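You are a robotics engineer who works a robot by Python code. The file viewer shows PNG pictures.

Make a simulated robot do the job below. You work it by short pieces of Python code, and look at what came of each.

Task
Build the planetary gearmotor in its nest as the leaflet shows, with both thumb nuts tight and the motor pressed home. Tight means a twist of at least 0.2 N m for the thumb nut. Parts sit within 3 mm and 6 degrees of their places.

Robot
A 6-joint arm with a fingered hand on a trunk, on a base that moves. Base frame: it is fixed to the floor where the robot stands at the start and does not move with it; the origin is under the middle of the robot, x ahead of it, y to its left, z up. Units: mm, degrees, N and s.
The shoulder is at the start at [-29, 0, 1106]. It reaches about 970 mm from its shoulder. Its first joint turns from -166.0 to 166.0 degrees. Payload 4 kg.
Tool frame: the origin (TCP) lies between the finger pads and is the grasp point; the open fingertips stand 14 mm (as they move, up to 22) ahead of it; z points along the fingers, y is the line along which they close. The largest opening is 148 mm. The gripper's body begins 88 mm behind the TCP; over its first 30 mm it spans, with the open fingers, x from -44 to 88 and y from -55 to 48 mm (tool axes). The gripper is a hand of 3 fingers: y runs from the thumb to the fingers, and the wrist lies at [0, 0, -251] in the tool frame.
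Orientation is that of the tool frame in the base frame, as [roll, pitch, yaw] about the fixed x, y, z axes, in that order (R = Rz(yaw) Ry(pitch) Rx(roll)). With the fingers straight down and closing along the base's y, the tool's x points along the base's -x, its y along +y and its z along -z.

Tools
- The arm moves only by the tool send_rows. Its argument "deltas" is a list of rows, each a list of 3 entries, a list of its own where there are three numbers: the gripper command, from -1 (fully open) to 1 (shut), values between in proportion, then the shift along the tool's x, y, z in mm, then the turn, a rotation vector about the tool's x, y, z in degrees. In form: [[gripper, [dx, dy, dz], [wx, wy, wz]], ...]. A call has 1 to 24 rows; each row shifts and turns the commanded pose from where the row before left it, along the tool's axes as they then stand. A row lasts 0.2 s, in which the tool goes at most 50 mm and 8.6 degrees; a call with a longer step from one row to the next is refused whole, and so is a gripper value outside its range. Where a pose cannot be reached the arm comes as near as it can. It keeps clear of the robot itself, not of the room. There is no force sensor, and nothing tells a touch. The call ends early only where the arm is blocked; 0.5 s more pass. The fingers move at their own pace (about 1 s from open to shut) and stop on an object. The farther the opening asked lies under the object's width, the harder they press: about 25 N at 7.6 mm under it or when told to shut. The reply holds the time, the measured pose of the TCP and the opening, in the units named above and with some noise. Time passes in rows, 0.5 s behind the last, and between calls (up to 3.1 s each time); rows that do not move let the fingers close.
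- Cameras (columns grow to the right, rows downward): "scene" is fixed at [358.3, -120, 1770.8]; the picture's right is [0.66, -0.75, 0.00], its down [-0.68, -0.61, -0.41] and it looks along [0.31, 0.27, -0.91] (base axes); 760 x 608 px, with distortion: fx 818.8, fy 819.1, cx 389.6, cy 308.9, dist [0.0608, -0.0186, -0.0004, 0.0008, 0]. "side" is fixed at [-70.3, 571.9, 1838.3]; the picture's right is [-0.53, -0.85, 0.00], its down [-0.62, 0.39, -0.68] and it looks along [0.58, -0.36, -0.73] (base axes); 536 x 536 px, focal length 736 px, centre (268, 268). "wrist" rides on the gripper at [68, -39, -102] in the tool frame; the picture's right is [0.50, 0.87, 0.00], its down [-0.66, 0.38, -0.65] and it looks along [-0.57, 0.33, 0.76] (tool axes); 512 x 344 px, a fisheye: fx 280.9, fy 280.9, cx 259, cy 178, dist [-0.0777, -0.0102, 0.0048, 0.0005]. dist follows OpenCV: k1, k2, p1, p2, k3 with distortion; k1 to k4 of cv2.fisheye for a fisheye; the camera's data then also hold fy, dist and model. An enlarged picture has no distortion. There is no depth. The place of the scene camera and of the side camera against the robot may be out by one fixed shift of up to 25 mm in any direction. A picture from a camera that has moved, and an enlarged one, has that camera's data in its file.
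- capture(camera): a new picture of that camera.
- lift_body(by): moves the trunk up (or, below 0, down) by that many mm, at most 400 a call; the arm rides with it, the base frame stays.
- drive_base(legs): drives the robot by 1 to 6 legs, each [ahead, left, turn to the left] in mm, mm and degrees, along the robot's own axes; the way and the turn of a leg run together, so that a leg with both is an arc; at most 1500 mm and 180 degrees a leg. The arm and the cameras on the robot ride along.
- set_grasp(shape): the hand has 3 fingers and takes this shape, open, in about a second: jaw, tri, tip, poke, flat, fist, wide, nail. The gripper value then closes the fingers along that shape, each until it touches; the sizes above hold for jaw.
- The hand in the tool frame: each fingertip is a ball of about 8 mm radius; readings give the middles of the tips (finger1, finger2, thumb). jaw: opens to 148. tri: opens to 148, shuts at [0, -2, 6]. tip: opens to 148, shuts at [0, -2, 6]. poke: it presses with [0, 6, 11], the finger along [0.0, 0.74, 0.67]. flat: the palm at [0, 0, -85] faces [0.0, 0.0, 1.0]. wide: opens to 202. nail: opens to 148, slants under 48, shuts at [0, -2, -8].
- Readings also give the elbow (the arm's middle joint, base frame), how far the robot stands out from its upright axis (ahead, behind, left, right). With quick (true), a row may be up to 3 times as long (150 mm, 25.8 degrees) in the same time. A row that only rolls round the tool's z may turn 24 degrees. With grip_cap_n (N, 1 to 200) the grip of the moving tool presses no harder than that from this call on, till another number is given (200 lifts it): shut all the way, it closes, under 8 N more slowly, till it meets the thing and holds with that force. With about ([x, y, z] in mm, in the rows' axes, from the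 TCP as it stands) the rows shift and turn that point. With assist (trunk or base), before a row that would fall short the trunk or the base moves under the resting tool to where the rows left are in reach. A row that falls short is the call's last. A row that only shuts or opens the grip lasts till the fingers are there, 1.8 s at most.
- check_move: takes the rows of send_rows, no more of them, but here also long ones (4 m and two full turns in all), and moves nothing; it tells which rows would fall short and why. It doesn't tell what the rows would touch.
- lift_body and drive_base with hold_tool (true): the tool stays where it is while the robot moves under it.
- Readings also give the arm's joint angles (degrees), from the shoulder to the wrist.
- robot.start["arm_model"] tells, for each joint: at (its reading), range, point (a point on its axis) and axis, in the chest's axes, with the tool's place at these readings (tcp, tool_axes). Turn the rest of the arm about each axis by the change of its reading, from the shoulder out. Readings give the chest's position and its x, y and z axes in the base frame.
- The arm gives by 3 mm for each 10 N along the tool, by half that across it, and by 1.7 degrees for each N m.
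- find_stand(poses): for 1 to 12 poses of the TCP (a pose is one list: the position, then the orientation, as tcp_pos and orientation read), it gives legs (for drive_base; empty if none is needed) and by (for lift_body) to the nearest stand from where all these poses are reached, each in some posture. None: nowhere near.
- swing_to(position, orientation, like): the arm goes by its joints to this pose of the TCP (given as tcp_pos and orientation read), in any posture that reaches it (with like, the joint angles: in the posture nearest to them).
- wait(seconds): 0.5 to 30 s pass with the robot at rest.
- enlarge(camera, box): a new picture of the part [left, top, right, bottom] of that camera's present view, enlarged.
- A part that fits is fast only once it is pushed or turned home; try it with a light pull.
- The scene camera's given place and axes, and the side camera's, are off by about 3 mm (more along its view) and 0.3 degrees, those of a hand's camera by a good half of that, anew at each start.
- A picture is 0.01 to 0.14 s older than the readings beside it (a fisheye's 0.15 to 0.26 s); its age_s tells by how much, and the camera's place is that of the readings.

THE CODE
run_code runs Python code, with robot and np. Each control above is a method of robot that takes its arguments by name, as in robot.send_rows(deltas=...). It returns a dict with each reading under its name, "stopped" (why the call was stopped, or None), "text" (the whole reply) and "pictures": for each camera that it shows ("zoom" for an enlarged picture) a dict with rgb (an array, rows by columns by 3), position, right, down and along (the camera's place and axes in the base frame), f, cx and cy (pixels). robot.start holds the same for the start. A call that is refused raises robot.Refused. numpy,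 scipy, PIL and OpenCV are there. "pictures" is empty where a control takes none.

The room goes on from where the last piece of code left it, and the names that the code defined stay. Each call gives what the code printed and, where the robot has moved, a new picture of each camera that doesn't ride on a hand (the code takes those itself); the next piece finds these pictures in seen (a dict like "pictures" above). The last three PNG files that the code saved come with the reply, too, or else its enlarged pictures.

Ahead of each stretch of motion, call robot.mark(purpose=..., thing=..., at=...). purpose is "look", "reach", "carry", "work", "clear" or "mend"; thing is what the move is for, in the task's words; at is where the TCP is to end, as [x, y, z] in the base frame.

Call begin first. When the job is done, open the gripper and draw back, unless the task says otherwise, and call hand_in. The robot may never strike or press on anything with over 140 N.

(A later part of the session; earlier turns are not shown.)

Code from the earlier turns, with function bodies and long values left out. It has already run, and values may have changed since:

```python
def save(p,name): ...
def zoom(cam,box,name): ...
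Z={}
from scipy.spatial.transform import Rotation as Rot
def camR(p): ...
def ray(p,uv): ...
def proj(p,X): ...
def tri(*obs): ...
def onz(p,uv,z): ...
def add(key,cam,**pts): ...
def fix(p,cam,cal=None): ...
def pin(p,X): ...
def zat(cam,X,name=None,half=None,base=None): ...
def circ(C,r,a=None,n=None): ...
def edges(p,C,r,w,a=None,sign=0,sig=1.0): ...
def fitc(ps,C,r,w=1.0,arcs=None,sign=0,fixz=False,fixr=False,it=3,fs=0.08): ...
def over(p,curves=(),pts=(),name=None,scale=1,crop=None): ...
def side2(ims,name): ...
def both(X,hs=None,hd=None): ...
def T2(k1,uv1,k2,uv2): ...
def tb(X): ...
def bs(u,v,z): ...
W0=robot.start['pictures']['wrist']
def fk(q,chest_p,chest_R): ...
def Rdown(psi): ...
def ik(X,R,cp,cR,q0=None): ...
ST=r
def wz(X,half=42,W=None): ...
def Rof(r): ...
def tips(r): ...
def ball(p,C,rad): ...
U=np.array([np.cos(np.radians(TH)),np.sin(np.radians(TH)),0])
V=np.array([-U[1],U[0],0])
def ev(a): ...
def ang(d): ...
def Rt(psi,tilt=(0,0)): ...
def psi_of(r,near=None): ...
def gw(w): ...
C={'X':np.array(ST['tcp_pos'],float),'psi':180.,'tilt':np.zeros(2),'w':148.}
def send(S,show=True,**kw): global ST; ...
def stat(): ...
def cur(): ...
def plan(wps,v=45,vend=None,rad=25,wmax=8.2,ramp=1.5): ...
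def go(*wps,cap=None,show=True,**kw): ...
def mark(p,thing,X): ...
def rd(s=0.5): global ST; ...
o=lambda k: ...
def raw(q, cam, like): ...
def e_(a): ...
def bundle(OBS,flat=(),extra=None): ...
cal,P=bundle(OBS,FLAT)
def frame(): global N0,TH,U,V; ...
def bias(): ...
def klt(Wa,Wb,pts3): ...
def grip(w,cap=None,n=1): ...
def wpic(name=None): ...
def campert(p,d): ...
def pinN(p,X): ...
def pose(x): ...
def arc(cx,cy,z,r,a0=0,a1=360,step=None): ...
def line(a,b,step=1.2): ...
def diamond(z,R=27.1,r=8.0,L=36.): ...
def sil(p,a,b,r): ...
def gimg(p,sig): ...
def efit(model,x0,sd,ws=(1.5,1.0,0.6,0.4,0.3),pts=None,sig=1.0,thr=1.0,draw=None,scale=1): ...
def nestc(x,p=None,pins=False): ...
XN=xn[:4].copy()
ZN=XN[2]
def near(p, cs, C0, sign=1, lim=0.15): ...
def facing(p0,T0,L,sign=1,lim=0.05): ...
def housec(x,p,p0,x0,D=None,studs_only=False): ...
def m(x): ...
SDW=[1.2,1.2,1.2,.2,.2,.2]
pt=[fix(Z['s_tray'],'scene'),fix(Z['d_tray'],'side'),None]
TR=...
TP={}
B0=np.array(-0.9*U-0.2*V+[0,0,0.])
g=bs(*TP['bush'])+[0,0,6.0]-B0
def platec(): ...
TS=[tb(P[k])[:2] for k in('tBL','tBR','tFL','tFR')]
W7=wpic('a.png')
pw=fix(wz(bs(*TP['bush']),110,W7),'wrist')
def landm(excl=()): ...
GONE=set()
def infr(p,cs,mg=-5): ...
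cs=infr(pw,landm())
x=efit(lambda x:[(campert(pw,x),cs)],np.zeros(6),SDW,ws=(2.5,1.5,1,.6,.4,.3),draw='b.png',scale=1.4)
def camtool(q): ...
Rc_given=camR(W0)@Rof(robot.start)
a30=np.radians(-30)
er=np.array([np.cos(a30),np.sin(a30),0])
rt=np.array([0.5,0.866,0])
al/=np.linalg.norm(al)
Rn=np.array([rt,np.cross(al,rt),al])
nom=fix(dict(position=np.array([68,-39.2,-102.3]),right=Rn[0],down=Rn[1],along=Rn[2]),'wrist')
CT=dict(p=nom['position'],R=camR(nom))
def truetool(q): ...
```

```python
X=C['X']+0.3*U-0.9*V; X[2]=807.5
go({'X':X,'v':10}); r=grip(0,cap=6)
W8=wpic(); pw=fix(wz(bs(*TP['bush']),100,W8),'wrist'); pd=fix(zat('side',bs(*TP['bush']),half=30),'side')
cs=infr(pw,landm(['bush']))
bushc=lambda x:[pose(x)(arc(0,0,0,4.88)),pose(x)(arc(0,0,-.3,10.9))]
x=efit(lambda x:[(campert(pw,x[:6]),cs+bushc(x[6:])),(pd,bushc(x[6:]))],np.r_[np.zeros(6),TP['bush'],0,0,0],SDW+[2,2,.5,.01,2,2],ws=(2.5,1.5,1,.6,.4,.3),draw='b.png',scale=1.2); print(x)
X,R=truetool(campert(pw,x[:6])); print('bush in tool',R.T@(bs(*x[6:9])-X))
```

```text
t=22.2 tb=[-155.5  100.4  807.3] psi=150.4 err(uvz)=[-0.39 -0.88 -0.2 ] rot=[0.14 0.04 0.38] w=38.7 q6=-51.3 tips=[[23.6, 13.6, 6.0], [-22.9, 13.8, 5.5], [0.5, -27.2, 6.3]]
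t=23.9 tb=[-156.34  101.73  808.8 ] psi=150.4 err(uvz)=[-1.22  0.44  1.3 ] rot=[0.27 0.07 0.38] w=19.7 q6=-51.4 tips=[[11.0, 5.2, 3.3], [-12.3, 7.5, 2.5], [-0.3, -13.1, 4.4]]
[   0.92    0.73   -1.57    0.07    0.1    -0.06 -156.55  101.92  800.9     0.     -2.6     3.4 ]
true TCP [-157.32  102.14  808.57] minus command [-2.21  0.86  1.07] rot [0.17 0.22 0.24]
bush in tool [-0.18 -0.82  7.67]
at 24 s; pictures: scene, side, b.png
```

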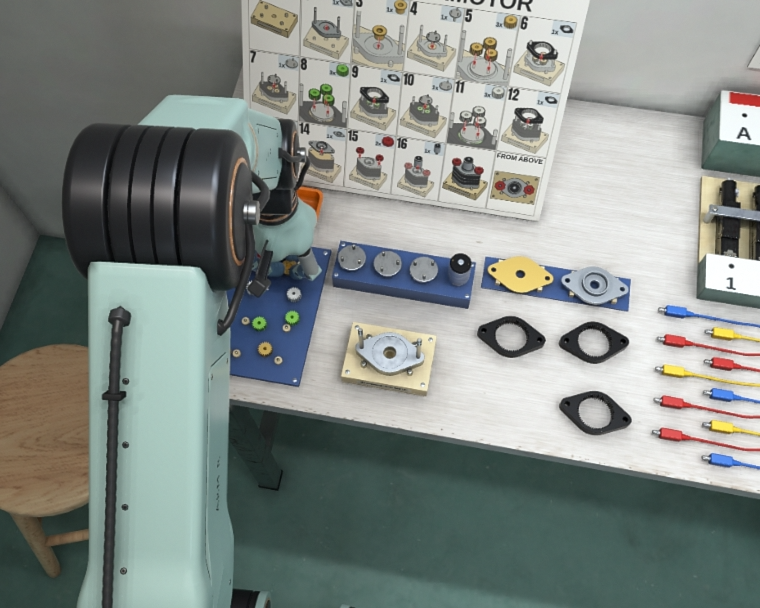

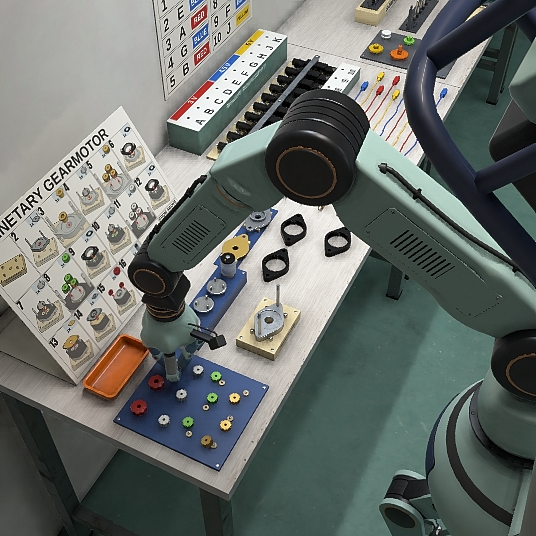

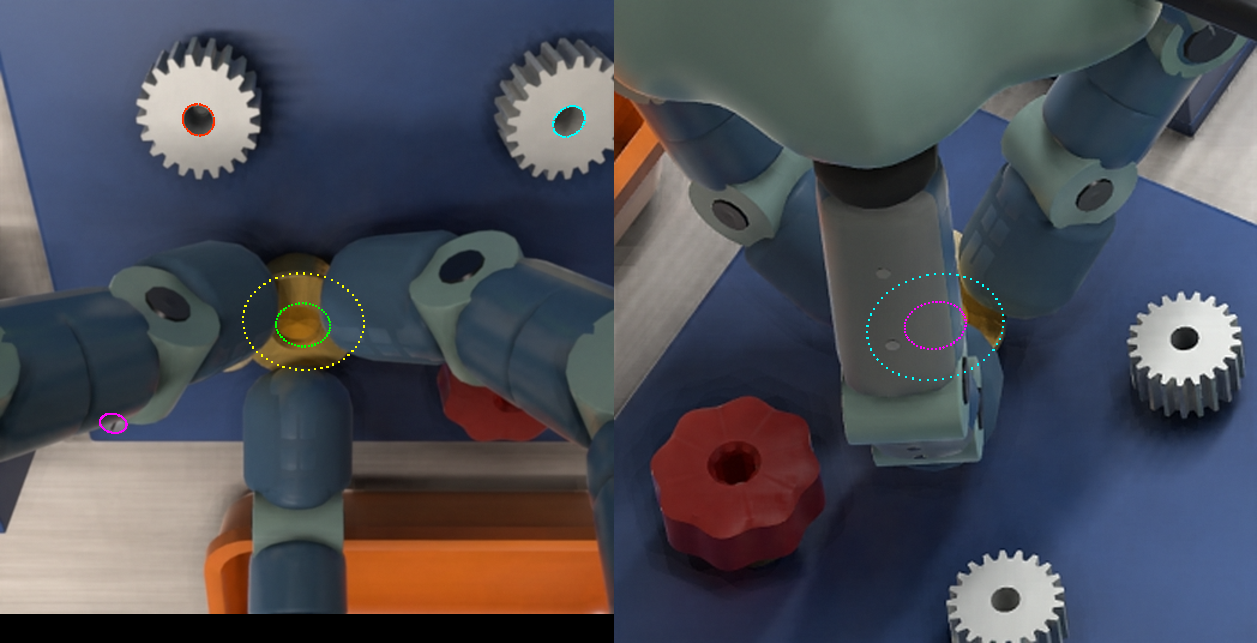

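```python
qw=campert(pw,x[:6]); XT,RT=X,R; dW=x[:6].copy()
za=campert(fix(wz(XT+[0,0,2],60,W8),'wrist'),dW)
t=XT+np.array(ST['fingertips'])@RT.T
over(za,[ball(za,q,8) for q in t]+bushc(x[6:9]),pts=list(t),name='a.png',scale=2)
zb=fix(zat('side',XT+[0,0,5],half=28),'side'); over(zb,[ball(zb,q,8) for q in t]+bushc(x[6:9]),pts=list(t),name='b.png',scale=1.6)
zc=fix(zat('scene',XT+[0,0,5],half=40),'scene'); over(zc,[ball(zc,q,8) for q in t]+bushc(x[6:9]),pts=list(t),name='c.png')
```

```text
at 24 s; pictures: a.png, b.png, c.png
```

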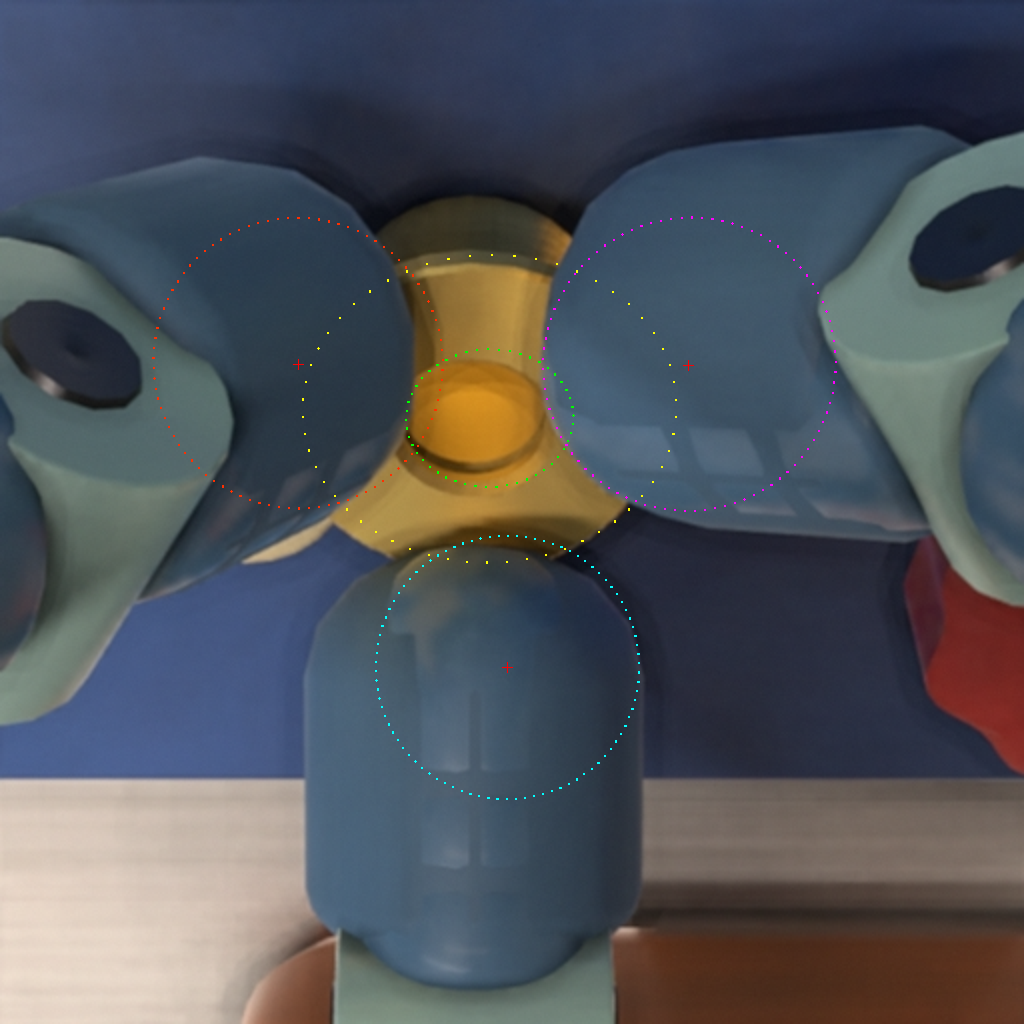

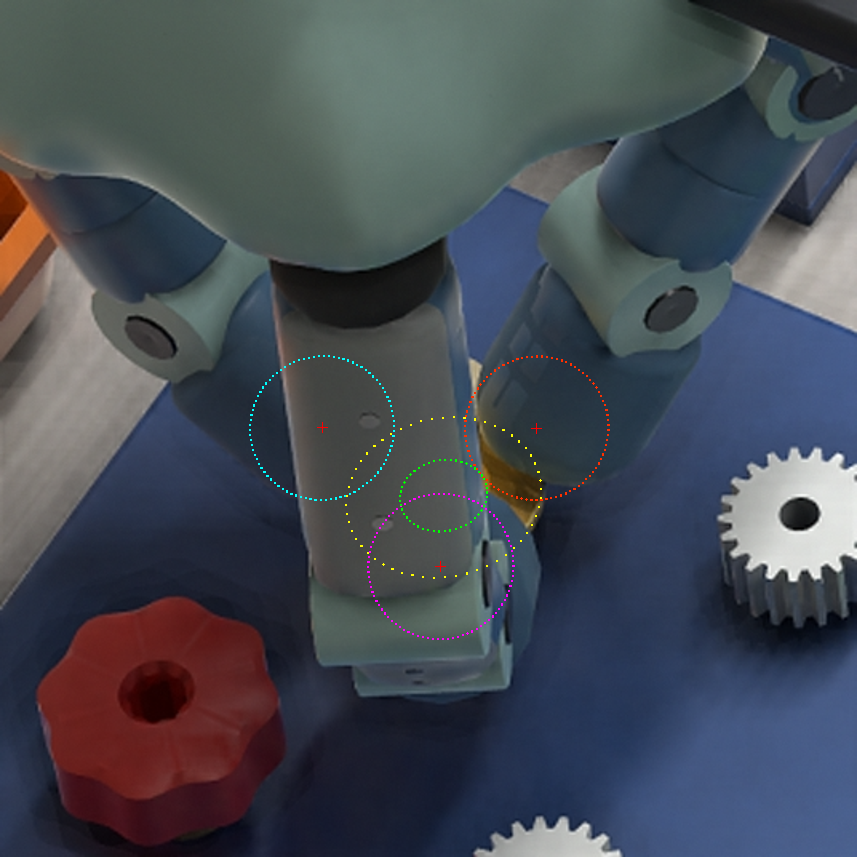

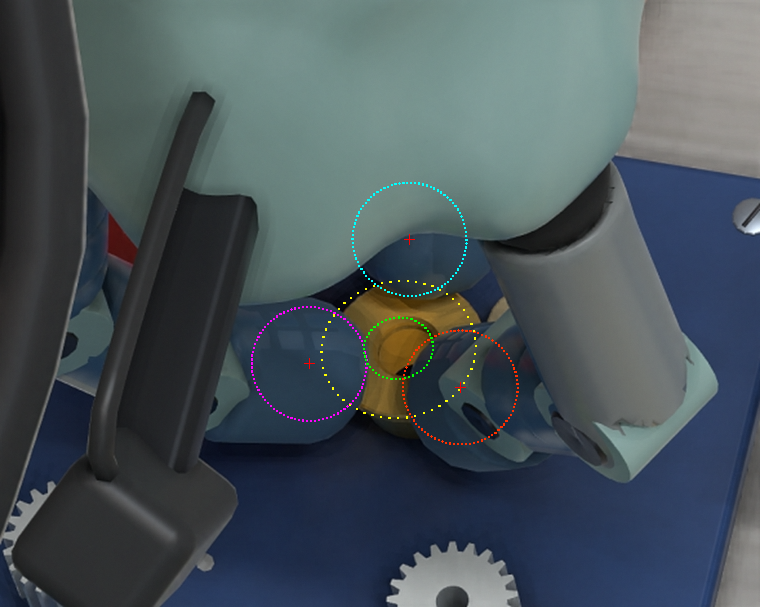

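```python
def totool(X): return (np.array(X)-XT)@RT
def pol(L,a): return np.array([L@e_(a),L@e_(a+90),L[2]])
Jt=tri((za,(35,176)),(zb,(419,192.5)),(zc,(478,417))); print('thumb distal',pol(totool(Jt[0]),-90),Jt[1])
def onplane(p,uv,a,h):
    d=ray(p,uv)@RT;o=totool(p['position']);n=e_(a+90); return pol(o+d*(h-o@n)/(d@n),a)
print('f1',onplane(za,(487.5,119),30,-8.7),'th',onplane(za,(35,176),-90,8.7),'f2',onplane(zb,(150/1.6,337/1.6),150,-8.7))
print('thumb mid',onplane(zb,(830/1.6,95/1.6),-90,9.5),onplane(zc,(578,432),-90,9.5))
def tipsil(p,J,ax,Rc,Le,Hd,th0):
    c=J+ax*(Le-Hd); v=c-p['position']; dist=np.linalg.norm(v); v/=dist
    e1=ax-(ax@v)*v; e1/=np.linalg.norm(e1); e2=np.cross(v,e1)
    th=np.radians(np.linspace(-88,88,60)); n=np.cos(th)[:,None]*e1+np.sin(th)[:,None]*e2; n=n-v*(9/dist)
    na=n@ax; nr=n-na[:,None]*ax; s=np.sqrt((Hd*na)**2+Rc**2*(nr**2).sum(1))
    dome=c+(Hd**2*na[:,None]*ax+Rc**2*nr)/s[:,None]
    return [dome]+[np.linspace(c+k*Rc*e2,c+k*Rc*e2-ax*10,15) for k in(1,-1)]
def m(x):
    out=[]
    for p,fs in((za,(0,1,2)),(zb,(2,)),(zc,(0,))):
        cs=[]
        for i in fs:
            a=(30,150,-90)[i]; jr,jz,an=x[3*i:3*i+3]; J=XT+RT@(jr*e_(a)+[0,0,jz]+[x[12],x[13],0]); ax=RT@(-np.sin(np.radians(an))*e_(a)+[0,0,np.cos(np.radians(an))])
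            cs+=tipsil(p,J,ax,*x[9:12],0)
        out.append((p,cs))
    return out
j=pol(totool(Jt[0]),-90); j1=onplane(za,(487.5,119),30,-8.7); j2=onplane(zb,(150/1.6,337/1.6),150,-8.7)
xs=efit(m,[j1[0],j1[2],50,j2[0],j2[2],50,j[0],j[2],50,10.3,31,7,0,0],[.7,.7,10]*3+[1,3,2,1,1],ws=(3,2.5,2,1.5,1,.6,.4),draw='a.png'); print(xs)
print('flange top in tool',totool(bs(*TP['bush'])))
```

```text
thumb distal [ 27.35   8.06 -16.94] 0.41182011904296356
f1 [29.6  -8.7  -9.35] th [ 27.78   8.7  -17.45] f2 [ 29.61  -8.7  -15.48]
thumb mid [ 48.72   9.5  -41.91] [ 50.67   9.5  -45.77]
[ 33.04  -9.18  51.08  29.94 -15.31  38.08  26.26 -14.35  41.19  10.34  31.44   7.94  -1.12  -1.3 ]
flange top in tool [-0.36 -0.99  7.23]
at 24 s; pictures: a.png
```

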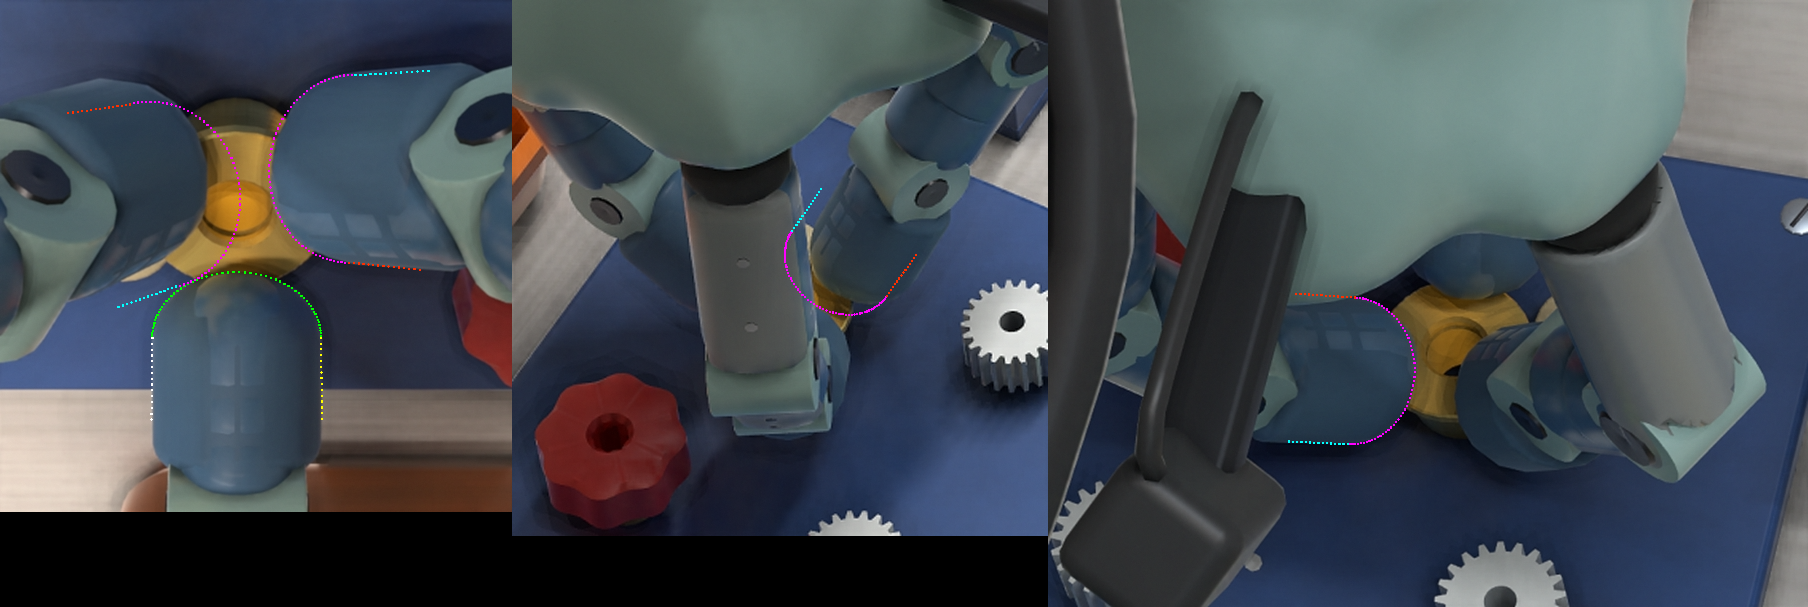

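```python
def m(x):
    out=[]
    for p,fs in((za,(0,1,2)),(zb,(2,)),(zc,(0,))):
        cs=[]
        for i in fs:
            a=(30,150,-90)[i]; er_,ez,an,lat=x[4*i:4*i+4]; ax=RT@(-np.sin(np.radians(an))*e_(a)+[0,0,np.cos(np.radians(an))]); E=XT+RT@(er_*e_(a)+lat*e_(a+90)+[0,0,ez])
            cs+=tipsil(p,E,ax,x[12],0,x[13],0)
        out.append((p,cs))
    return out
xs=efit(m,[8,9,52,0, 8,9,50,1, 10,8.5,36,-1, 10.3,7.5],[2,2,6,1.5]*3+[1,2],ws=(3,2.5,2,1.5,1,.6,.4),draw='a.png'); print(xs)
Bt=totool(bs(*TP['bush']))
for i,a in enumerate((30,150,-90)):
    er_,ez,an,lat=xs[4*i:4*i+4]; ax=np.array([-np.sin(np.radians(an)),np.cos(np.radians(an))]); pr=np.array([ax[1],-ax[0]])
    th=np.radians(np.arange(-90,91)); c=np.array([er_,ez])-ax*xs[13]; pts=c+np.cos(th)[:,None]*xs[13]*ax+np.sin(th)[:,None]*xs[12]*pr
    edge=np.array([Bt@e_(a)+10.9,Bt[2]])
    k=np.argmin(np.linalg.norm(pts-edge,axis=1))
    print('innermost',pts[np.argmin(pts[:,0])],'lowest',pts[np.argmax(pts[:,1])],'edge',edge,'nearest',pts[k],'dome centre',c)
```

```text
[ 6.76 10.71 52.1  -0.39  9.07  7.82 52.33  1.72 11.99 10.44 34.64 -0.85 10.36  8.19]
innermost [4.16 3.46] lowest [15.2  15.28] edge [10.1   7.23] nearest [6.13 9.83] dome centre [13.23  5.68]
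innermost [6.49 0.72] lowest [17.64 12.42] edge [10.71  7.23] nearest [9.41 8.24] dome centre [15.56  2.81]
innermost [6.93 1.82] lowest [18.72 12.65] edge [11.89  7.23] nearest [10.19  8.94] dome centre [16.64  3.7 ]
at 24 s; pictures: a.png
```

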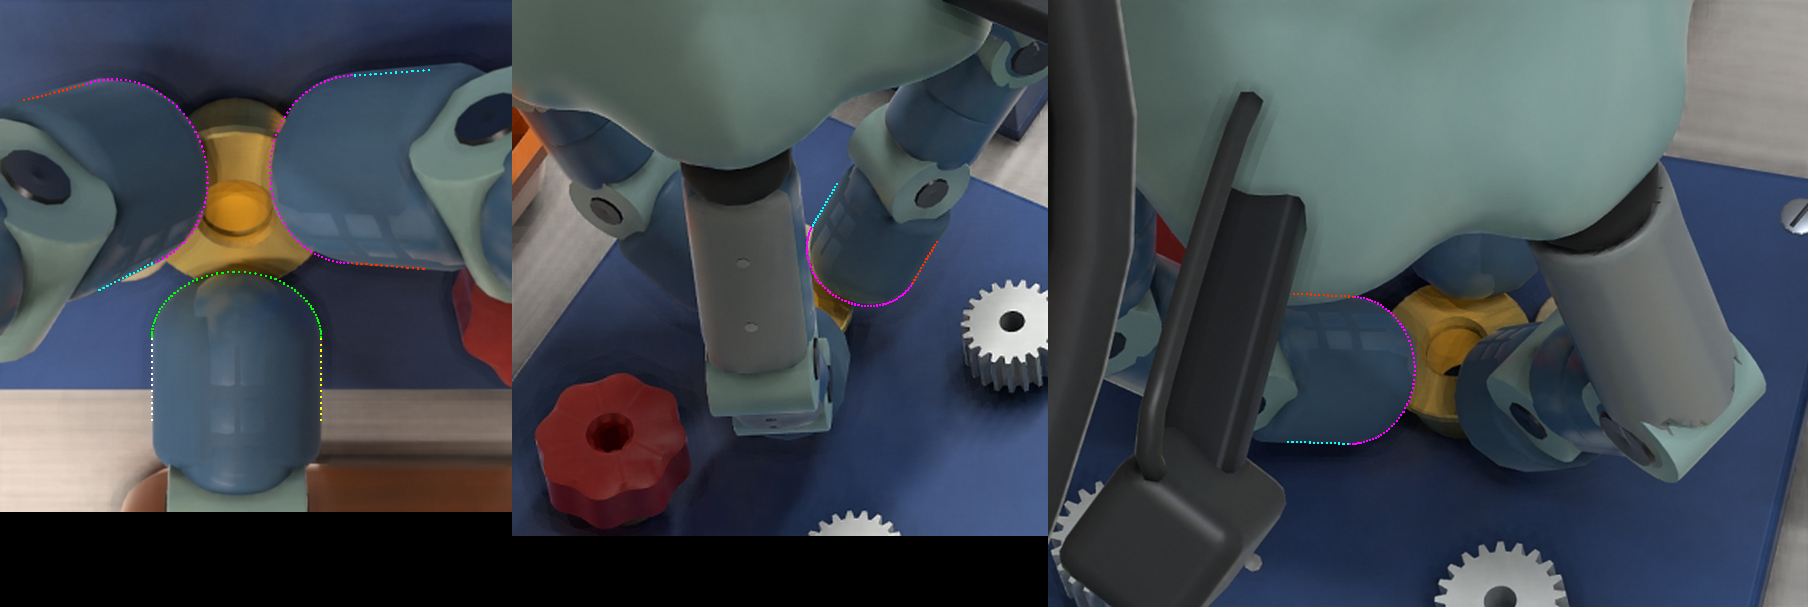

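```python
mark('mend','bush',C['X']-[0,0,3.5])
grip(32,show=False) if False else grip(32)
go({'X':C['X']+0.9*U-0.3*V-[0,0,3.5],'v':5}); r=grip(0,cap=6)
W8=wpic(); pw=fix(wz(bs(*TP['bush']),100,W8),'wrist'); ps=fix(zat('scene',bs(*TP['bush']),half=40),'scene')
cs=infr(pw,landm(['bush']))
x=efit(lambda x:[(campert(pw,x[:6]),cs+bushc(x[6:])),(ps,bushc(x[6:]))],np.r_[np.zeros(6),TP['bush'],0,0,0],SDW+[2,2,.5,.01,2,2],ws=(2.5,1.5,1,.6,.4,.3),draw='b.png',scale=1.2); print(x)
X,R=truetool(campert(pw,x[:6])); print('bush in tool',R.T@(bs(*x[6:9])-X))
```

```text
t=24.8 tb=[-155.91  100.88  806.5 ] psi=150.4 err(uvz)=[-0.8 -0.4 -1. ] rot=[0.14 0.04 0.38] w=33.4 q6=-51.4 tips=[[21.4, 12.0, 6.6], [-22.2, 12.4, 5.7], [-0.1, -24.0, 5.9]]
t=25.7 tb=[-154.64  100.47  803.1 ] psi=150.4 err(uvz)=[-0.43 -0.52 -0.9 ] rot=[0.14 0.04 0.38] w=32.5 q6=-51.5 tips=[[21.4, 12.0, 6.6], [-20.8, 11.8, 5.7], [-0.1, -24.0, 5.9]]
t=27.0 tb=[-154.68  100.6   803.5 ] psi=150.4 err(uvz)=[-0.46 -0.38 -0.5 ] rot=[0.14 0.04 0.38] w=16.9 q6=-51.5 tips=[[13.0, 7.0, 5.2], [-10.5, 6.3, 4.6], [0.2, -13.9, 5.4]]
[   0.78    2.38   -1.46   -0.16   -0.29   -0.21 -155.56  101.56  806.26    0.      2.22   -0.15]
true TCP [-156.27  102.04  802.08] minus command [-2.05  1.05 -1.92] rot [ 0.19 -0.27  0.08]
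bush in tool [ 0.04 -0.86 -4.18]
at 27 s; pictures: scene, side, b.png
```

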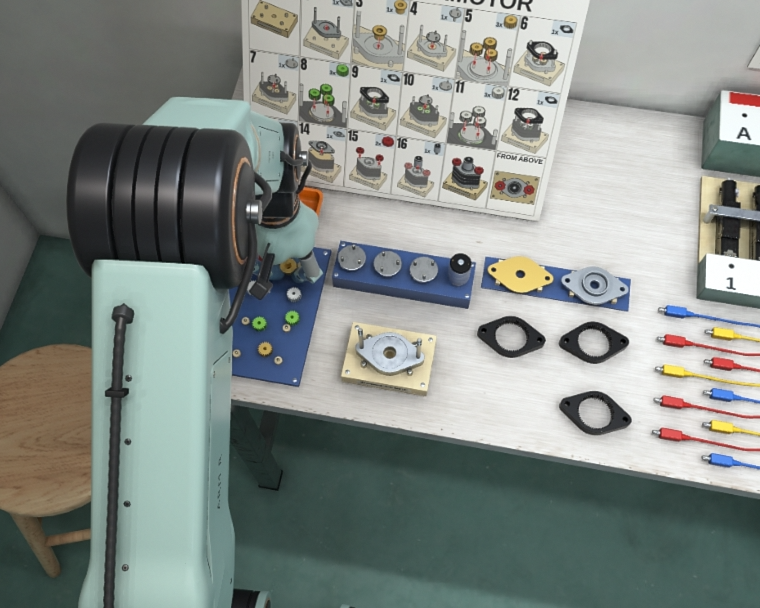

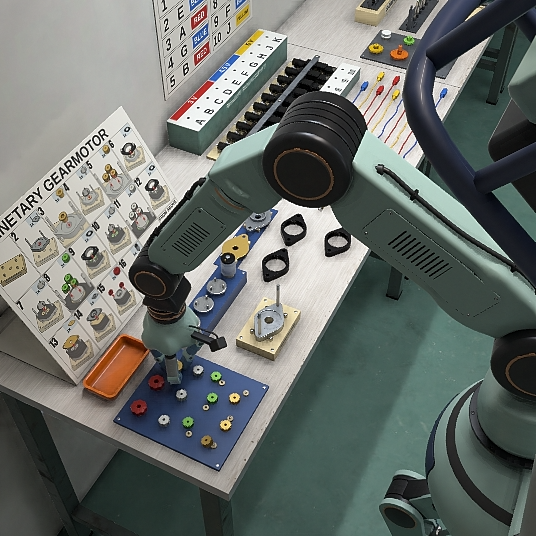

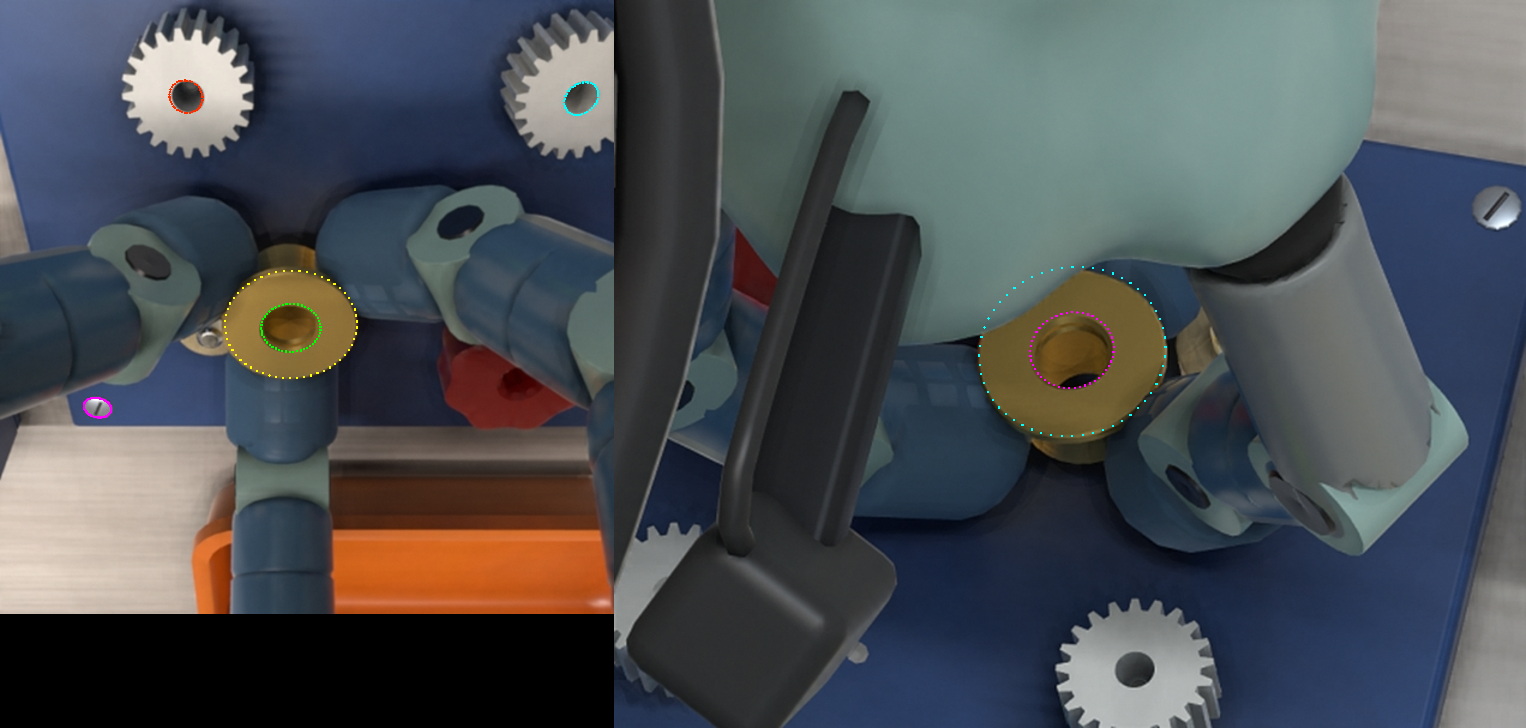

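```python
pn=both(bs(0,0,830))
x0=np.array([0,0,ZN+14.6,0.])
XH=efit(lambda x:[(p,housec(x,p,p,x0)) for p in pn],x0,[1,1,1,1],ws=(1,.6,.4,.3),draw='c.png'); print('housing',XH)
B0=-1.5*U+0.8*V+[0,0,-1.0]   # true minus command
ZF=XH[2]-2   # recess floor
tg=bs(XH[0],XH[1],ZF+9.8+16)-B0
mark('carry','bush',tg-[0,0,12])
r=go({'z':905,'v':25,'r':40},{'X':np.r_[tg[:2],905],'psi':210,'r':12},{'X':tg,'v':22})
W9=wpic('a.png'); pw=fix(wz(bs(0,0,825),110,W9),'wrist'); pd=fix(zat('side',bs(0,0,835)),'side')
bush3=lambda x,p:bushc(x)
x=efit(lambda x:[(campert(pw,x[:6]),housec(XH,pw,pw,XH)+nestc(XN)+bushc(x[6:])),(pd,bushc(x[6:]))],np.r_[np.zeros(6),0,0,ZF+16+14,0,0,0],SDW+[2,2,2,.01,2,2],ws=(2.5,1.5,1,.6,.4,.3),draw='b.png',scale=1.2); print(x)
X,R=truetool(campert(pw,x[:6])); print('bush in tool',R.T@(bs(*x[6:9])-X))
```

```text
housing [  0.52   0.04 817.14  -0.14]
t=30.3 tb=[  2.66  -0.97 842.7 ] psi=210.0 err(uvz)=[ 0.64 -0.2   0.76] rot=[-0.24  0.21 -0.02] w=16.2 q6=-135.5 tips=[[12.5, 7.1, 4.3], [-10.5, 6.3, 4.6], [-0.6, -12.7, 4.7]]
[ -0.95  -0.29   0.95   0.04  -0.04  -0.17  -0.36  -0.16 846.07  -0.     1.7    2.81]
true TCP [  0.72  -1.18 843.82] minus command [-1.29 -0.41  1.88] rot [-0.22  0.1  -0.17]
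bush in tool [-1.42  0.44 -2.25]
at 30 s; pictures: scene, side, c.png, a.png, b.png
```

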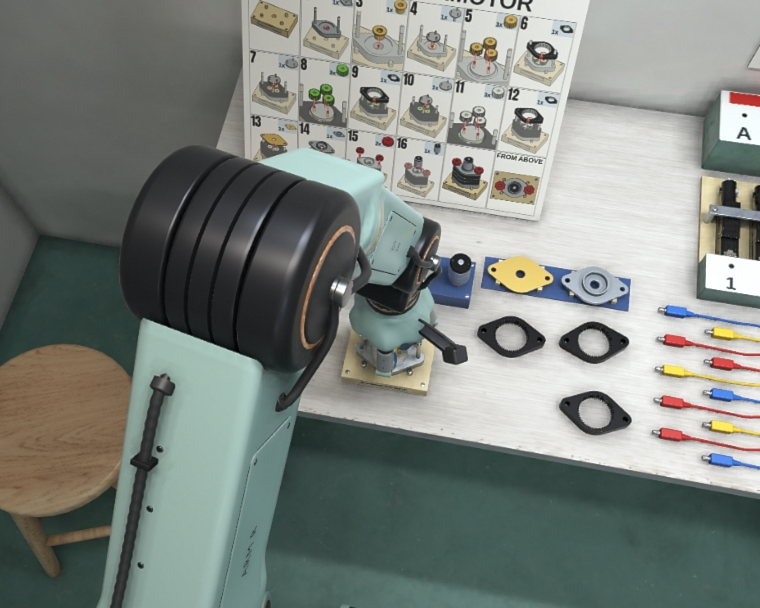

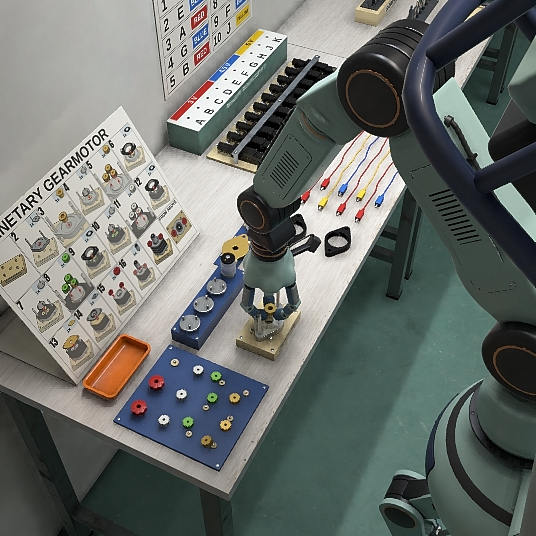

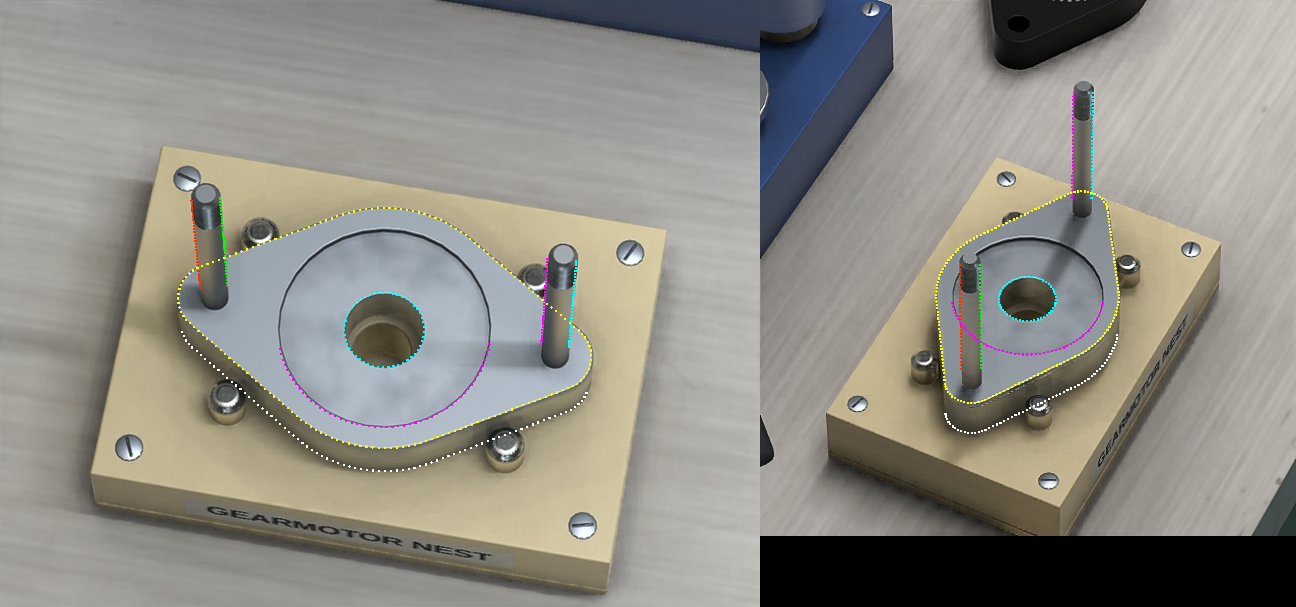

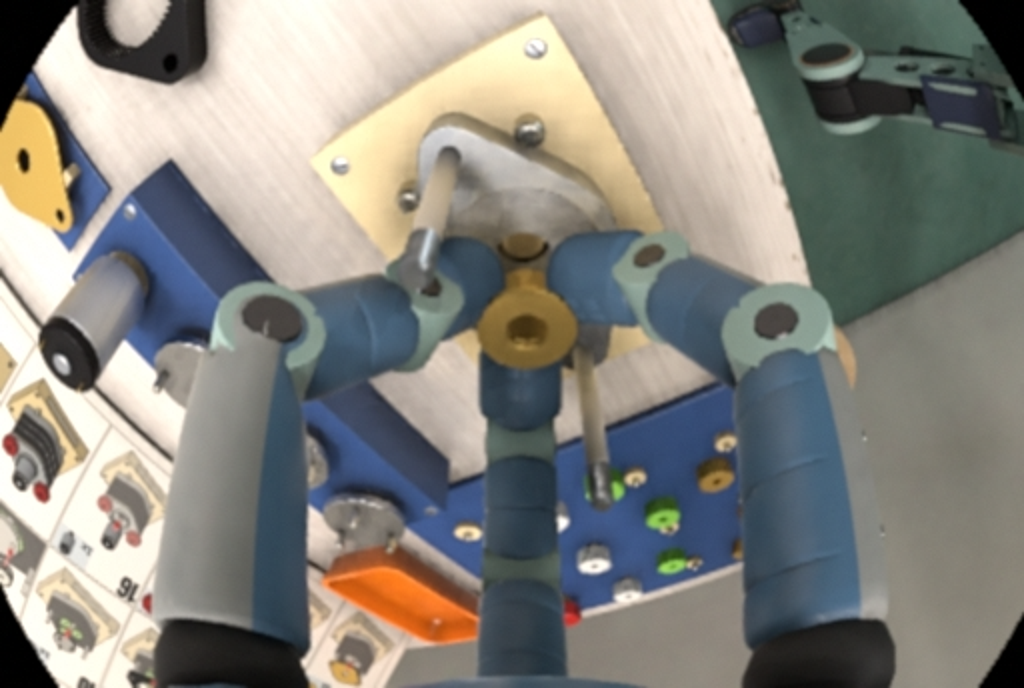

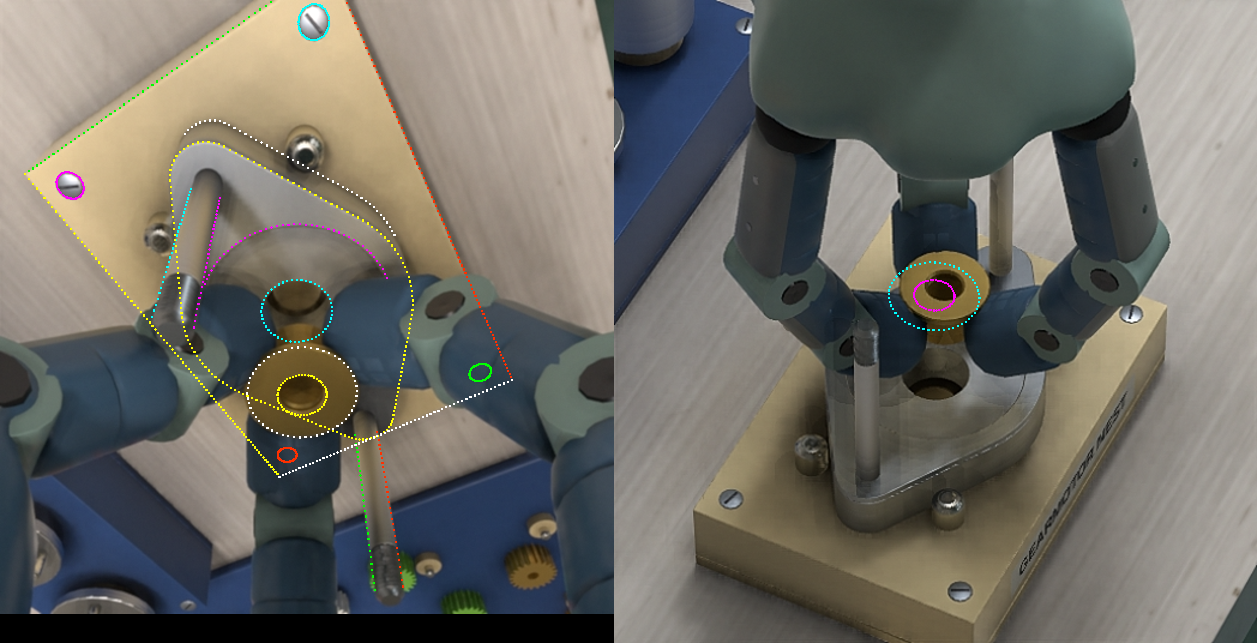

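```python
b0,e=tri((campert(pw,x[:6]),(251.7,327.5)),(pd,(275,237.5))); print(tb(b0),e)
def bush3(x,p,p0,x0):
    A=arc(0,0,-13.2,8.0); return bushc(x)+[pose(x)(A[i]) for i in facing(p0,pose(x0),A,lim=0.45)]
x0=np.r_[tb(b0),0,0,0]
x=efit(lambda x:[(campert(pw,x[:6]),housec(XH,pw,pw,XH)+nestc(XN)+bushc(x[6:])),(pd,bush3(x[6:],pd,pd,x0))],np.r_[x[:6],x0],SDW+[2,2,2,.01,2,2],ws=(1,.6,.4,.3),draw='b.png',scale=1.3); print(x)
X,R=truetool(campert(pw,x[:6])); print('bush in tool',R.T@(bs(*x[6:9])-X),'bottom',tb(pose(x[6:])([0,0,-14])))
```

```text
[  1.8   -1.48 848.34] 0.1658892085146092
[ -1.03  -0.54   0.82   0.14  -0.06  -0.17   1.76  -1.73 848.78  -0.    -0.88   0.03]
true TCP [  0.77  -1.23 843.83] minus command [-1.25 -0.47  1.89] rot [-0.14  0.18 -0.17]
bush in tool [ 0.93 -0.59 -4.96] bottom [  1.75  -1.95 834.78]
at 30 s; pictures: b.png
```

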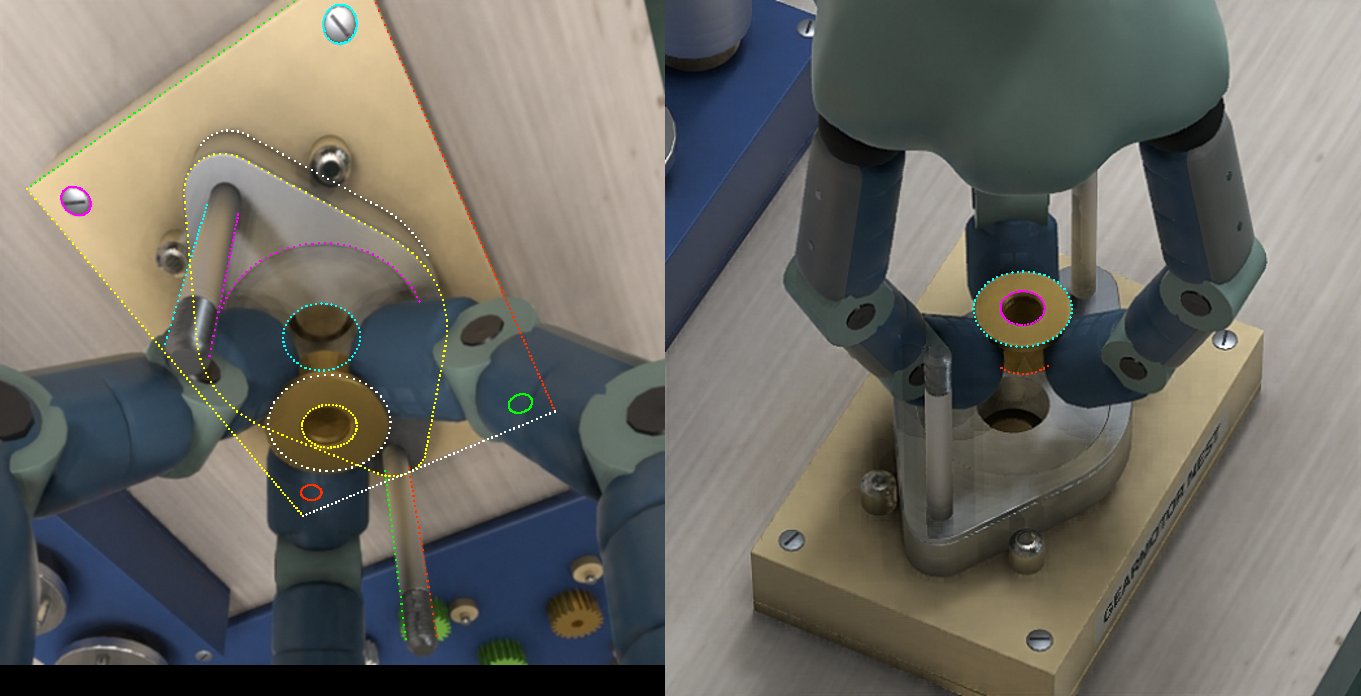

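```python
CT['p']=CT['p']-np.array([0.5,-0.7,0])
X=C['X']-1.25*U+1.85*V
r=go({'X':X-[0,0,5],'v':6,'r':2},{'X':X-[0,0,14.3],'v':5})
W9=wpic(); pw=fix(wz(bs(0,0,820),110,W9),'wrist'); pd=fix(zat('side',bs(0,0,830)),'side')
x0=np.r_[0.5,0.1,848.8-14.3,0,-.5,0]
x=efit(lambda x:[(campert(pw,x[:6]),housec(XH,pw,pw,XH)+nestc(XN)+bushc(x[6:])),(pd,bush3(x[6:],pd,pd,x0))],np.r_[np.zeros(6),x0],SDW+[2,2,2,.01,2,2],ws=(2,1.4,1,.6,.4,.3),draw='b.png',scale=1.2); print(x)
X,R=truetool(campert(pw,x[:6])); print('bush in tool',R.T@(bs(*x[6:9])-X),'bottom',tb(pose(x[6:])([0,0,-14])))
```

```text
t=31.5 tb=[ -1.07   1.17 829.9 ] psi=210.0 err(uvz)=[-1.83  0.09  2.26] rot=[-0.1   0.17 -0.02] w=16.2 q6=-135.3 tips=[[12.5, 7.1, 4.3], [-10.5, 6.3, 4.6], [-0.6, -12.7, 4.7]]
[  0.57  -0.28  -1.06   0.08  -0.13  -0.17   0.37  -0.14 834.54   0.     0.86   0.16]
true TCP [ -0.12  -0.05 828.85] minus command [-0.89 -1.14  1.21] rot [-0.14  0.1  -0.17]
bush in tool [ 0.33 -0.37 -5.69] bottom [  0.33   0.07 820.54]
at 31 s; pictures: scene, side, b.png
```

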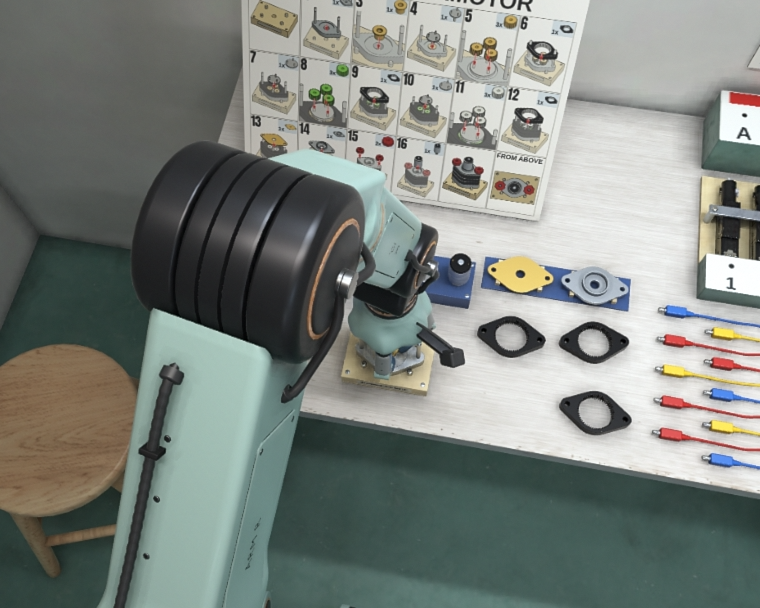

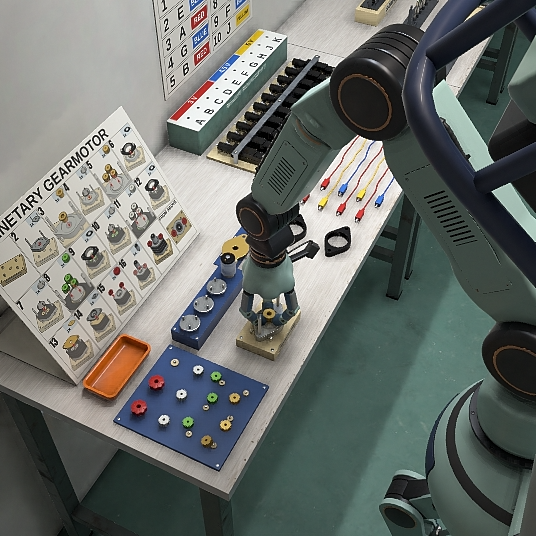

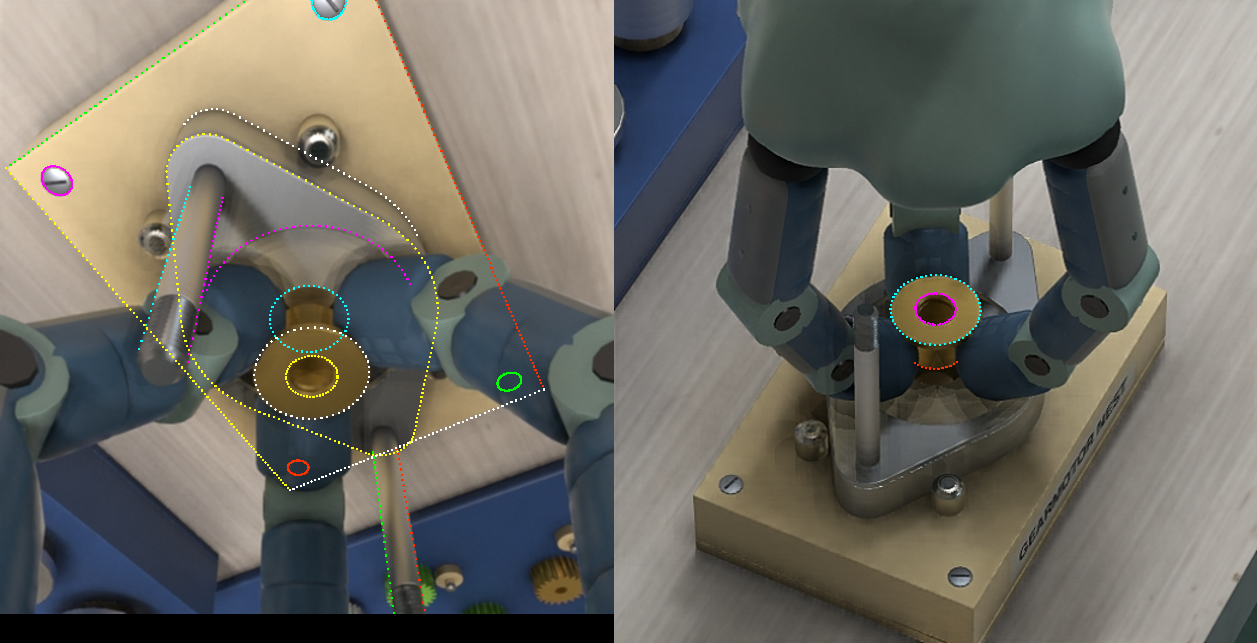

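```python
S=[]
for w_,dz in [(19.5,0),(19.5,0),(23,0),(23,0),(26.5,1.2),(30,3)]:
    s=cur(); s[6]=w_; s[2]+=dz; S.append(s)
r=send(S)
W9=wpic(); pw=fix(wz(bs(0,0,820),110,W9),'wrist'); pd=fix(zat('side',bs(0,0,825)),'side')
x0=np.r_[0.5,0.1,817.2,0,0,0]
x=efit(lambda x:[(campert(pw,x[:6]),housec(XH,pw,pw,XH)+nestc(XN)+bushc(x[6:])),(pd,bushc(x[6:]))],np.r_[np.zeros(6),x0],SDW+[2,2,2,.01,2,2],ws=(2,1.4,1,.6,.4,.3),draw='b.png',scale=1.2); print(x)
```

```text
t=33.2 tb=[ -0.4    1.12 829.2 ] psi=210.0 err(uvz)=[-1.17  0.03 -1.44] rot=[-0.24  0.21 -0.02] w=28.9 q6=-135.1 tips=[[18.7, 10.6, 6.4], [-19.9, 10.9, 6.1], [-0.4, -21.3, 4.6]]
[ -1.74   0.82  -0.98   0.06  -0.21  -0.01   0.46  -0.71 819.02   0.    -2.66   5.26]
at 33 s; pictures: scene, side, b.png
```

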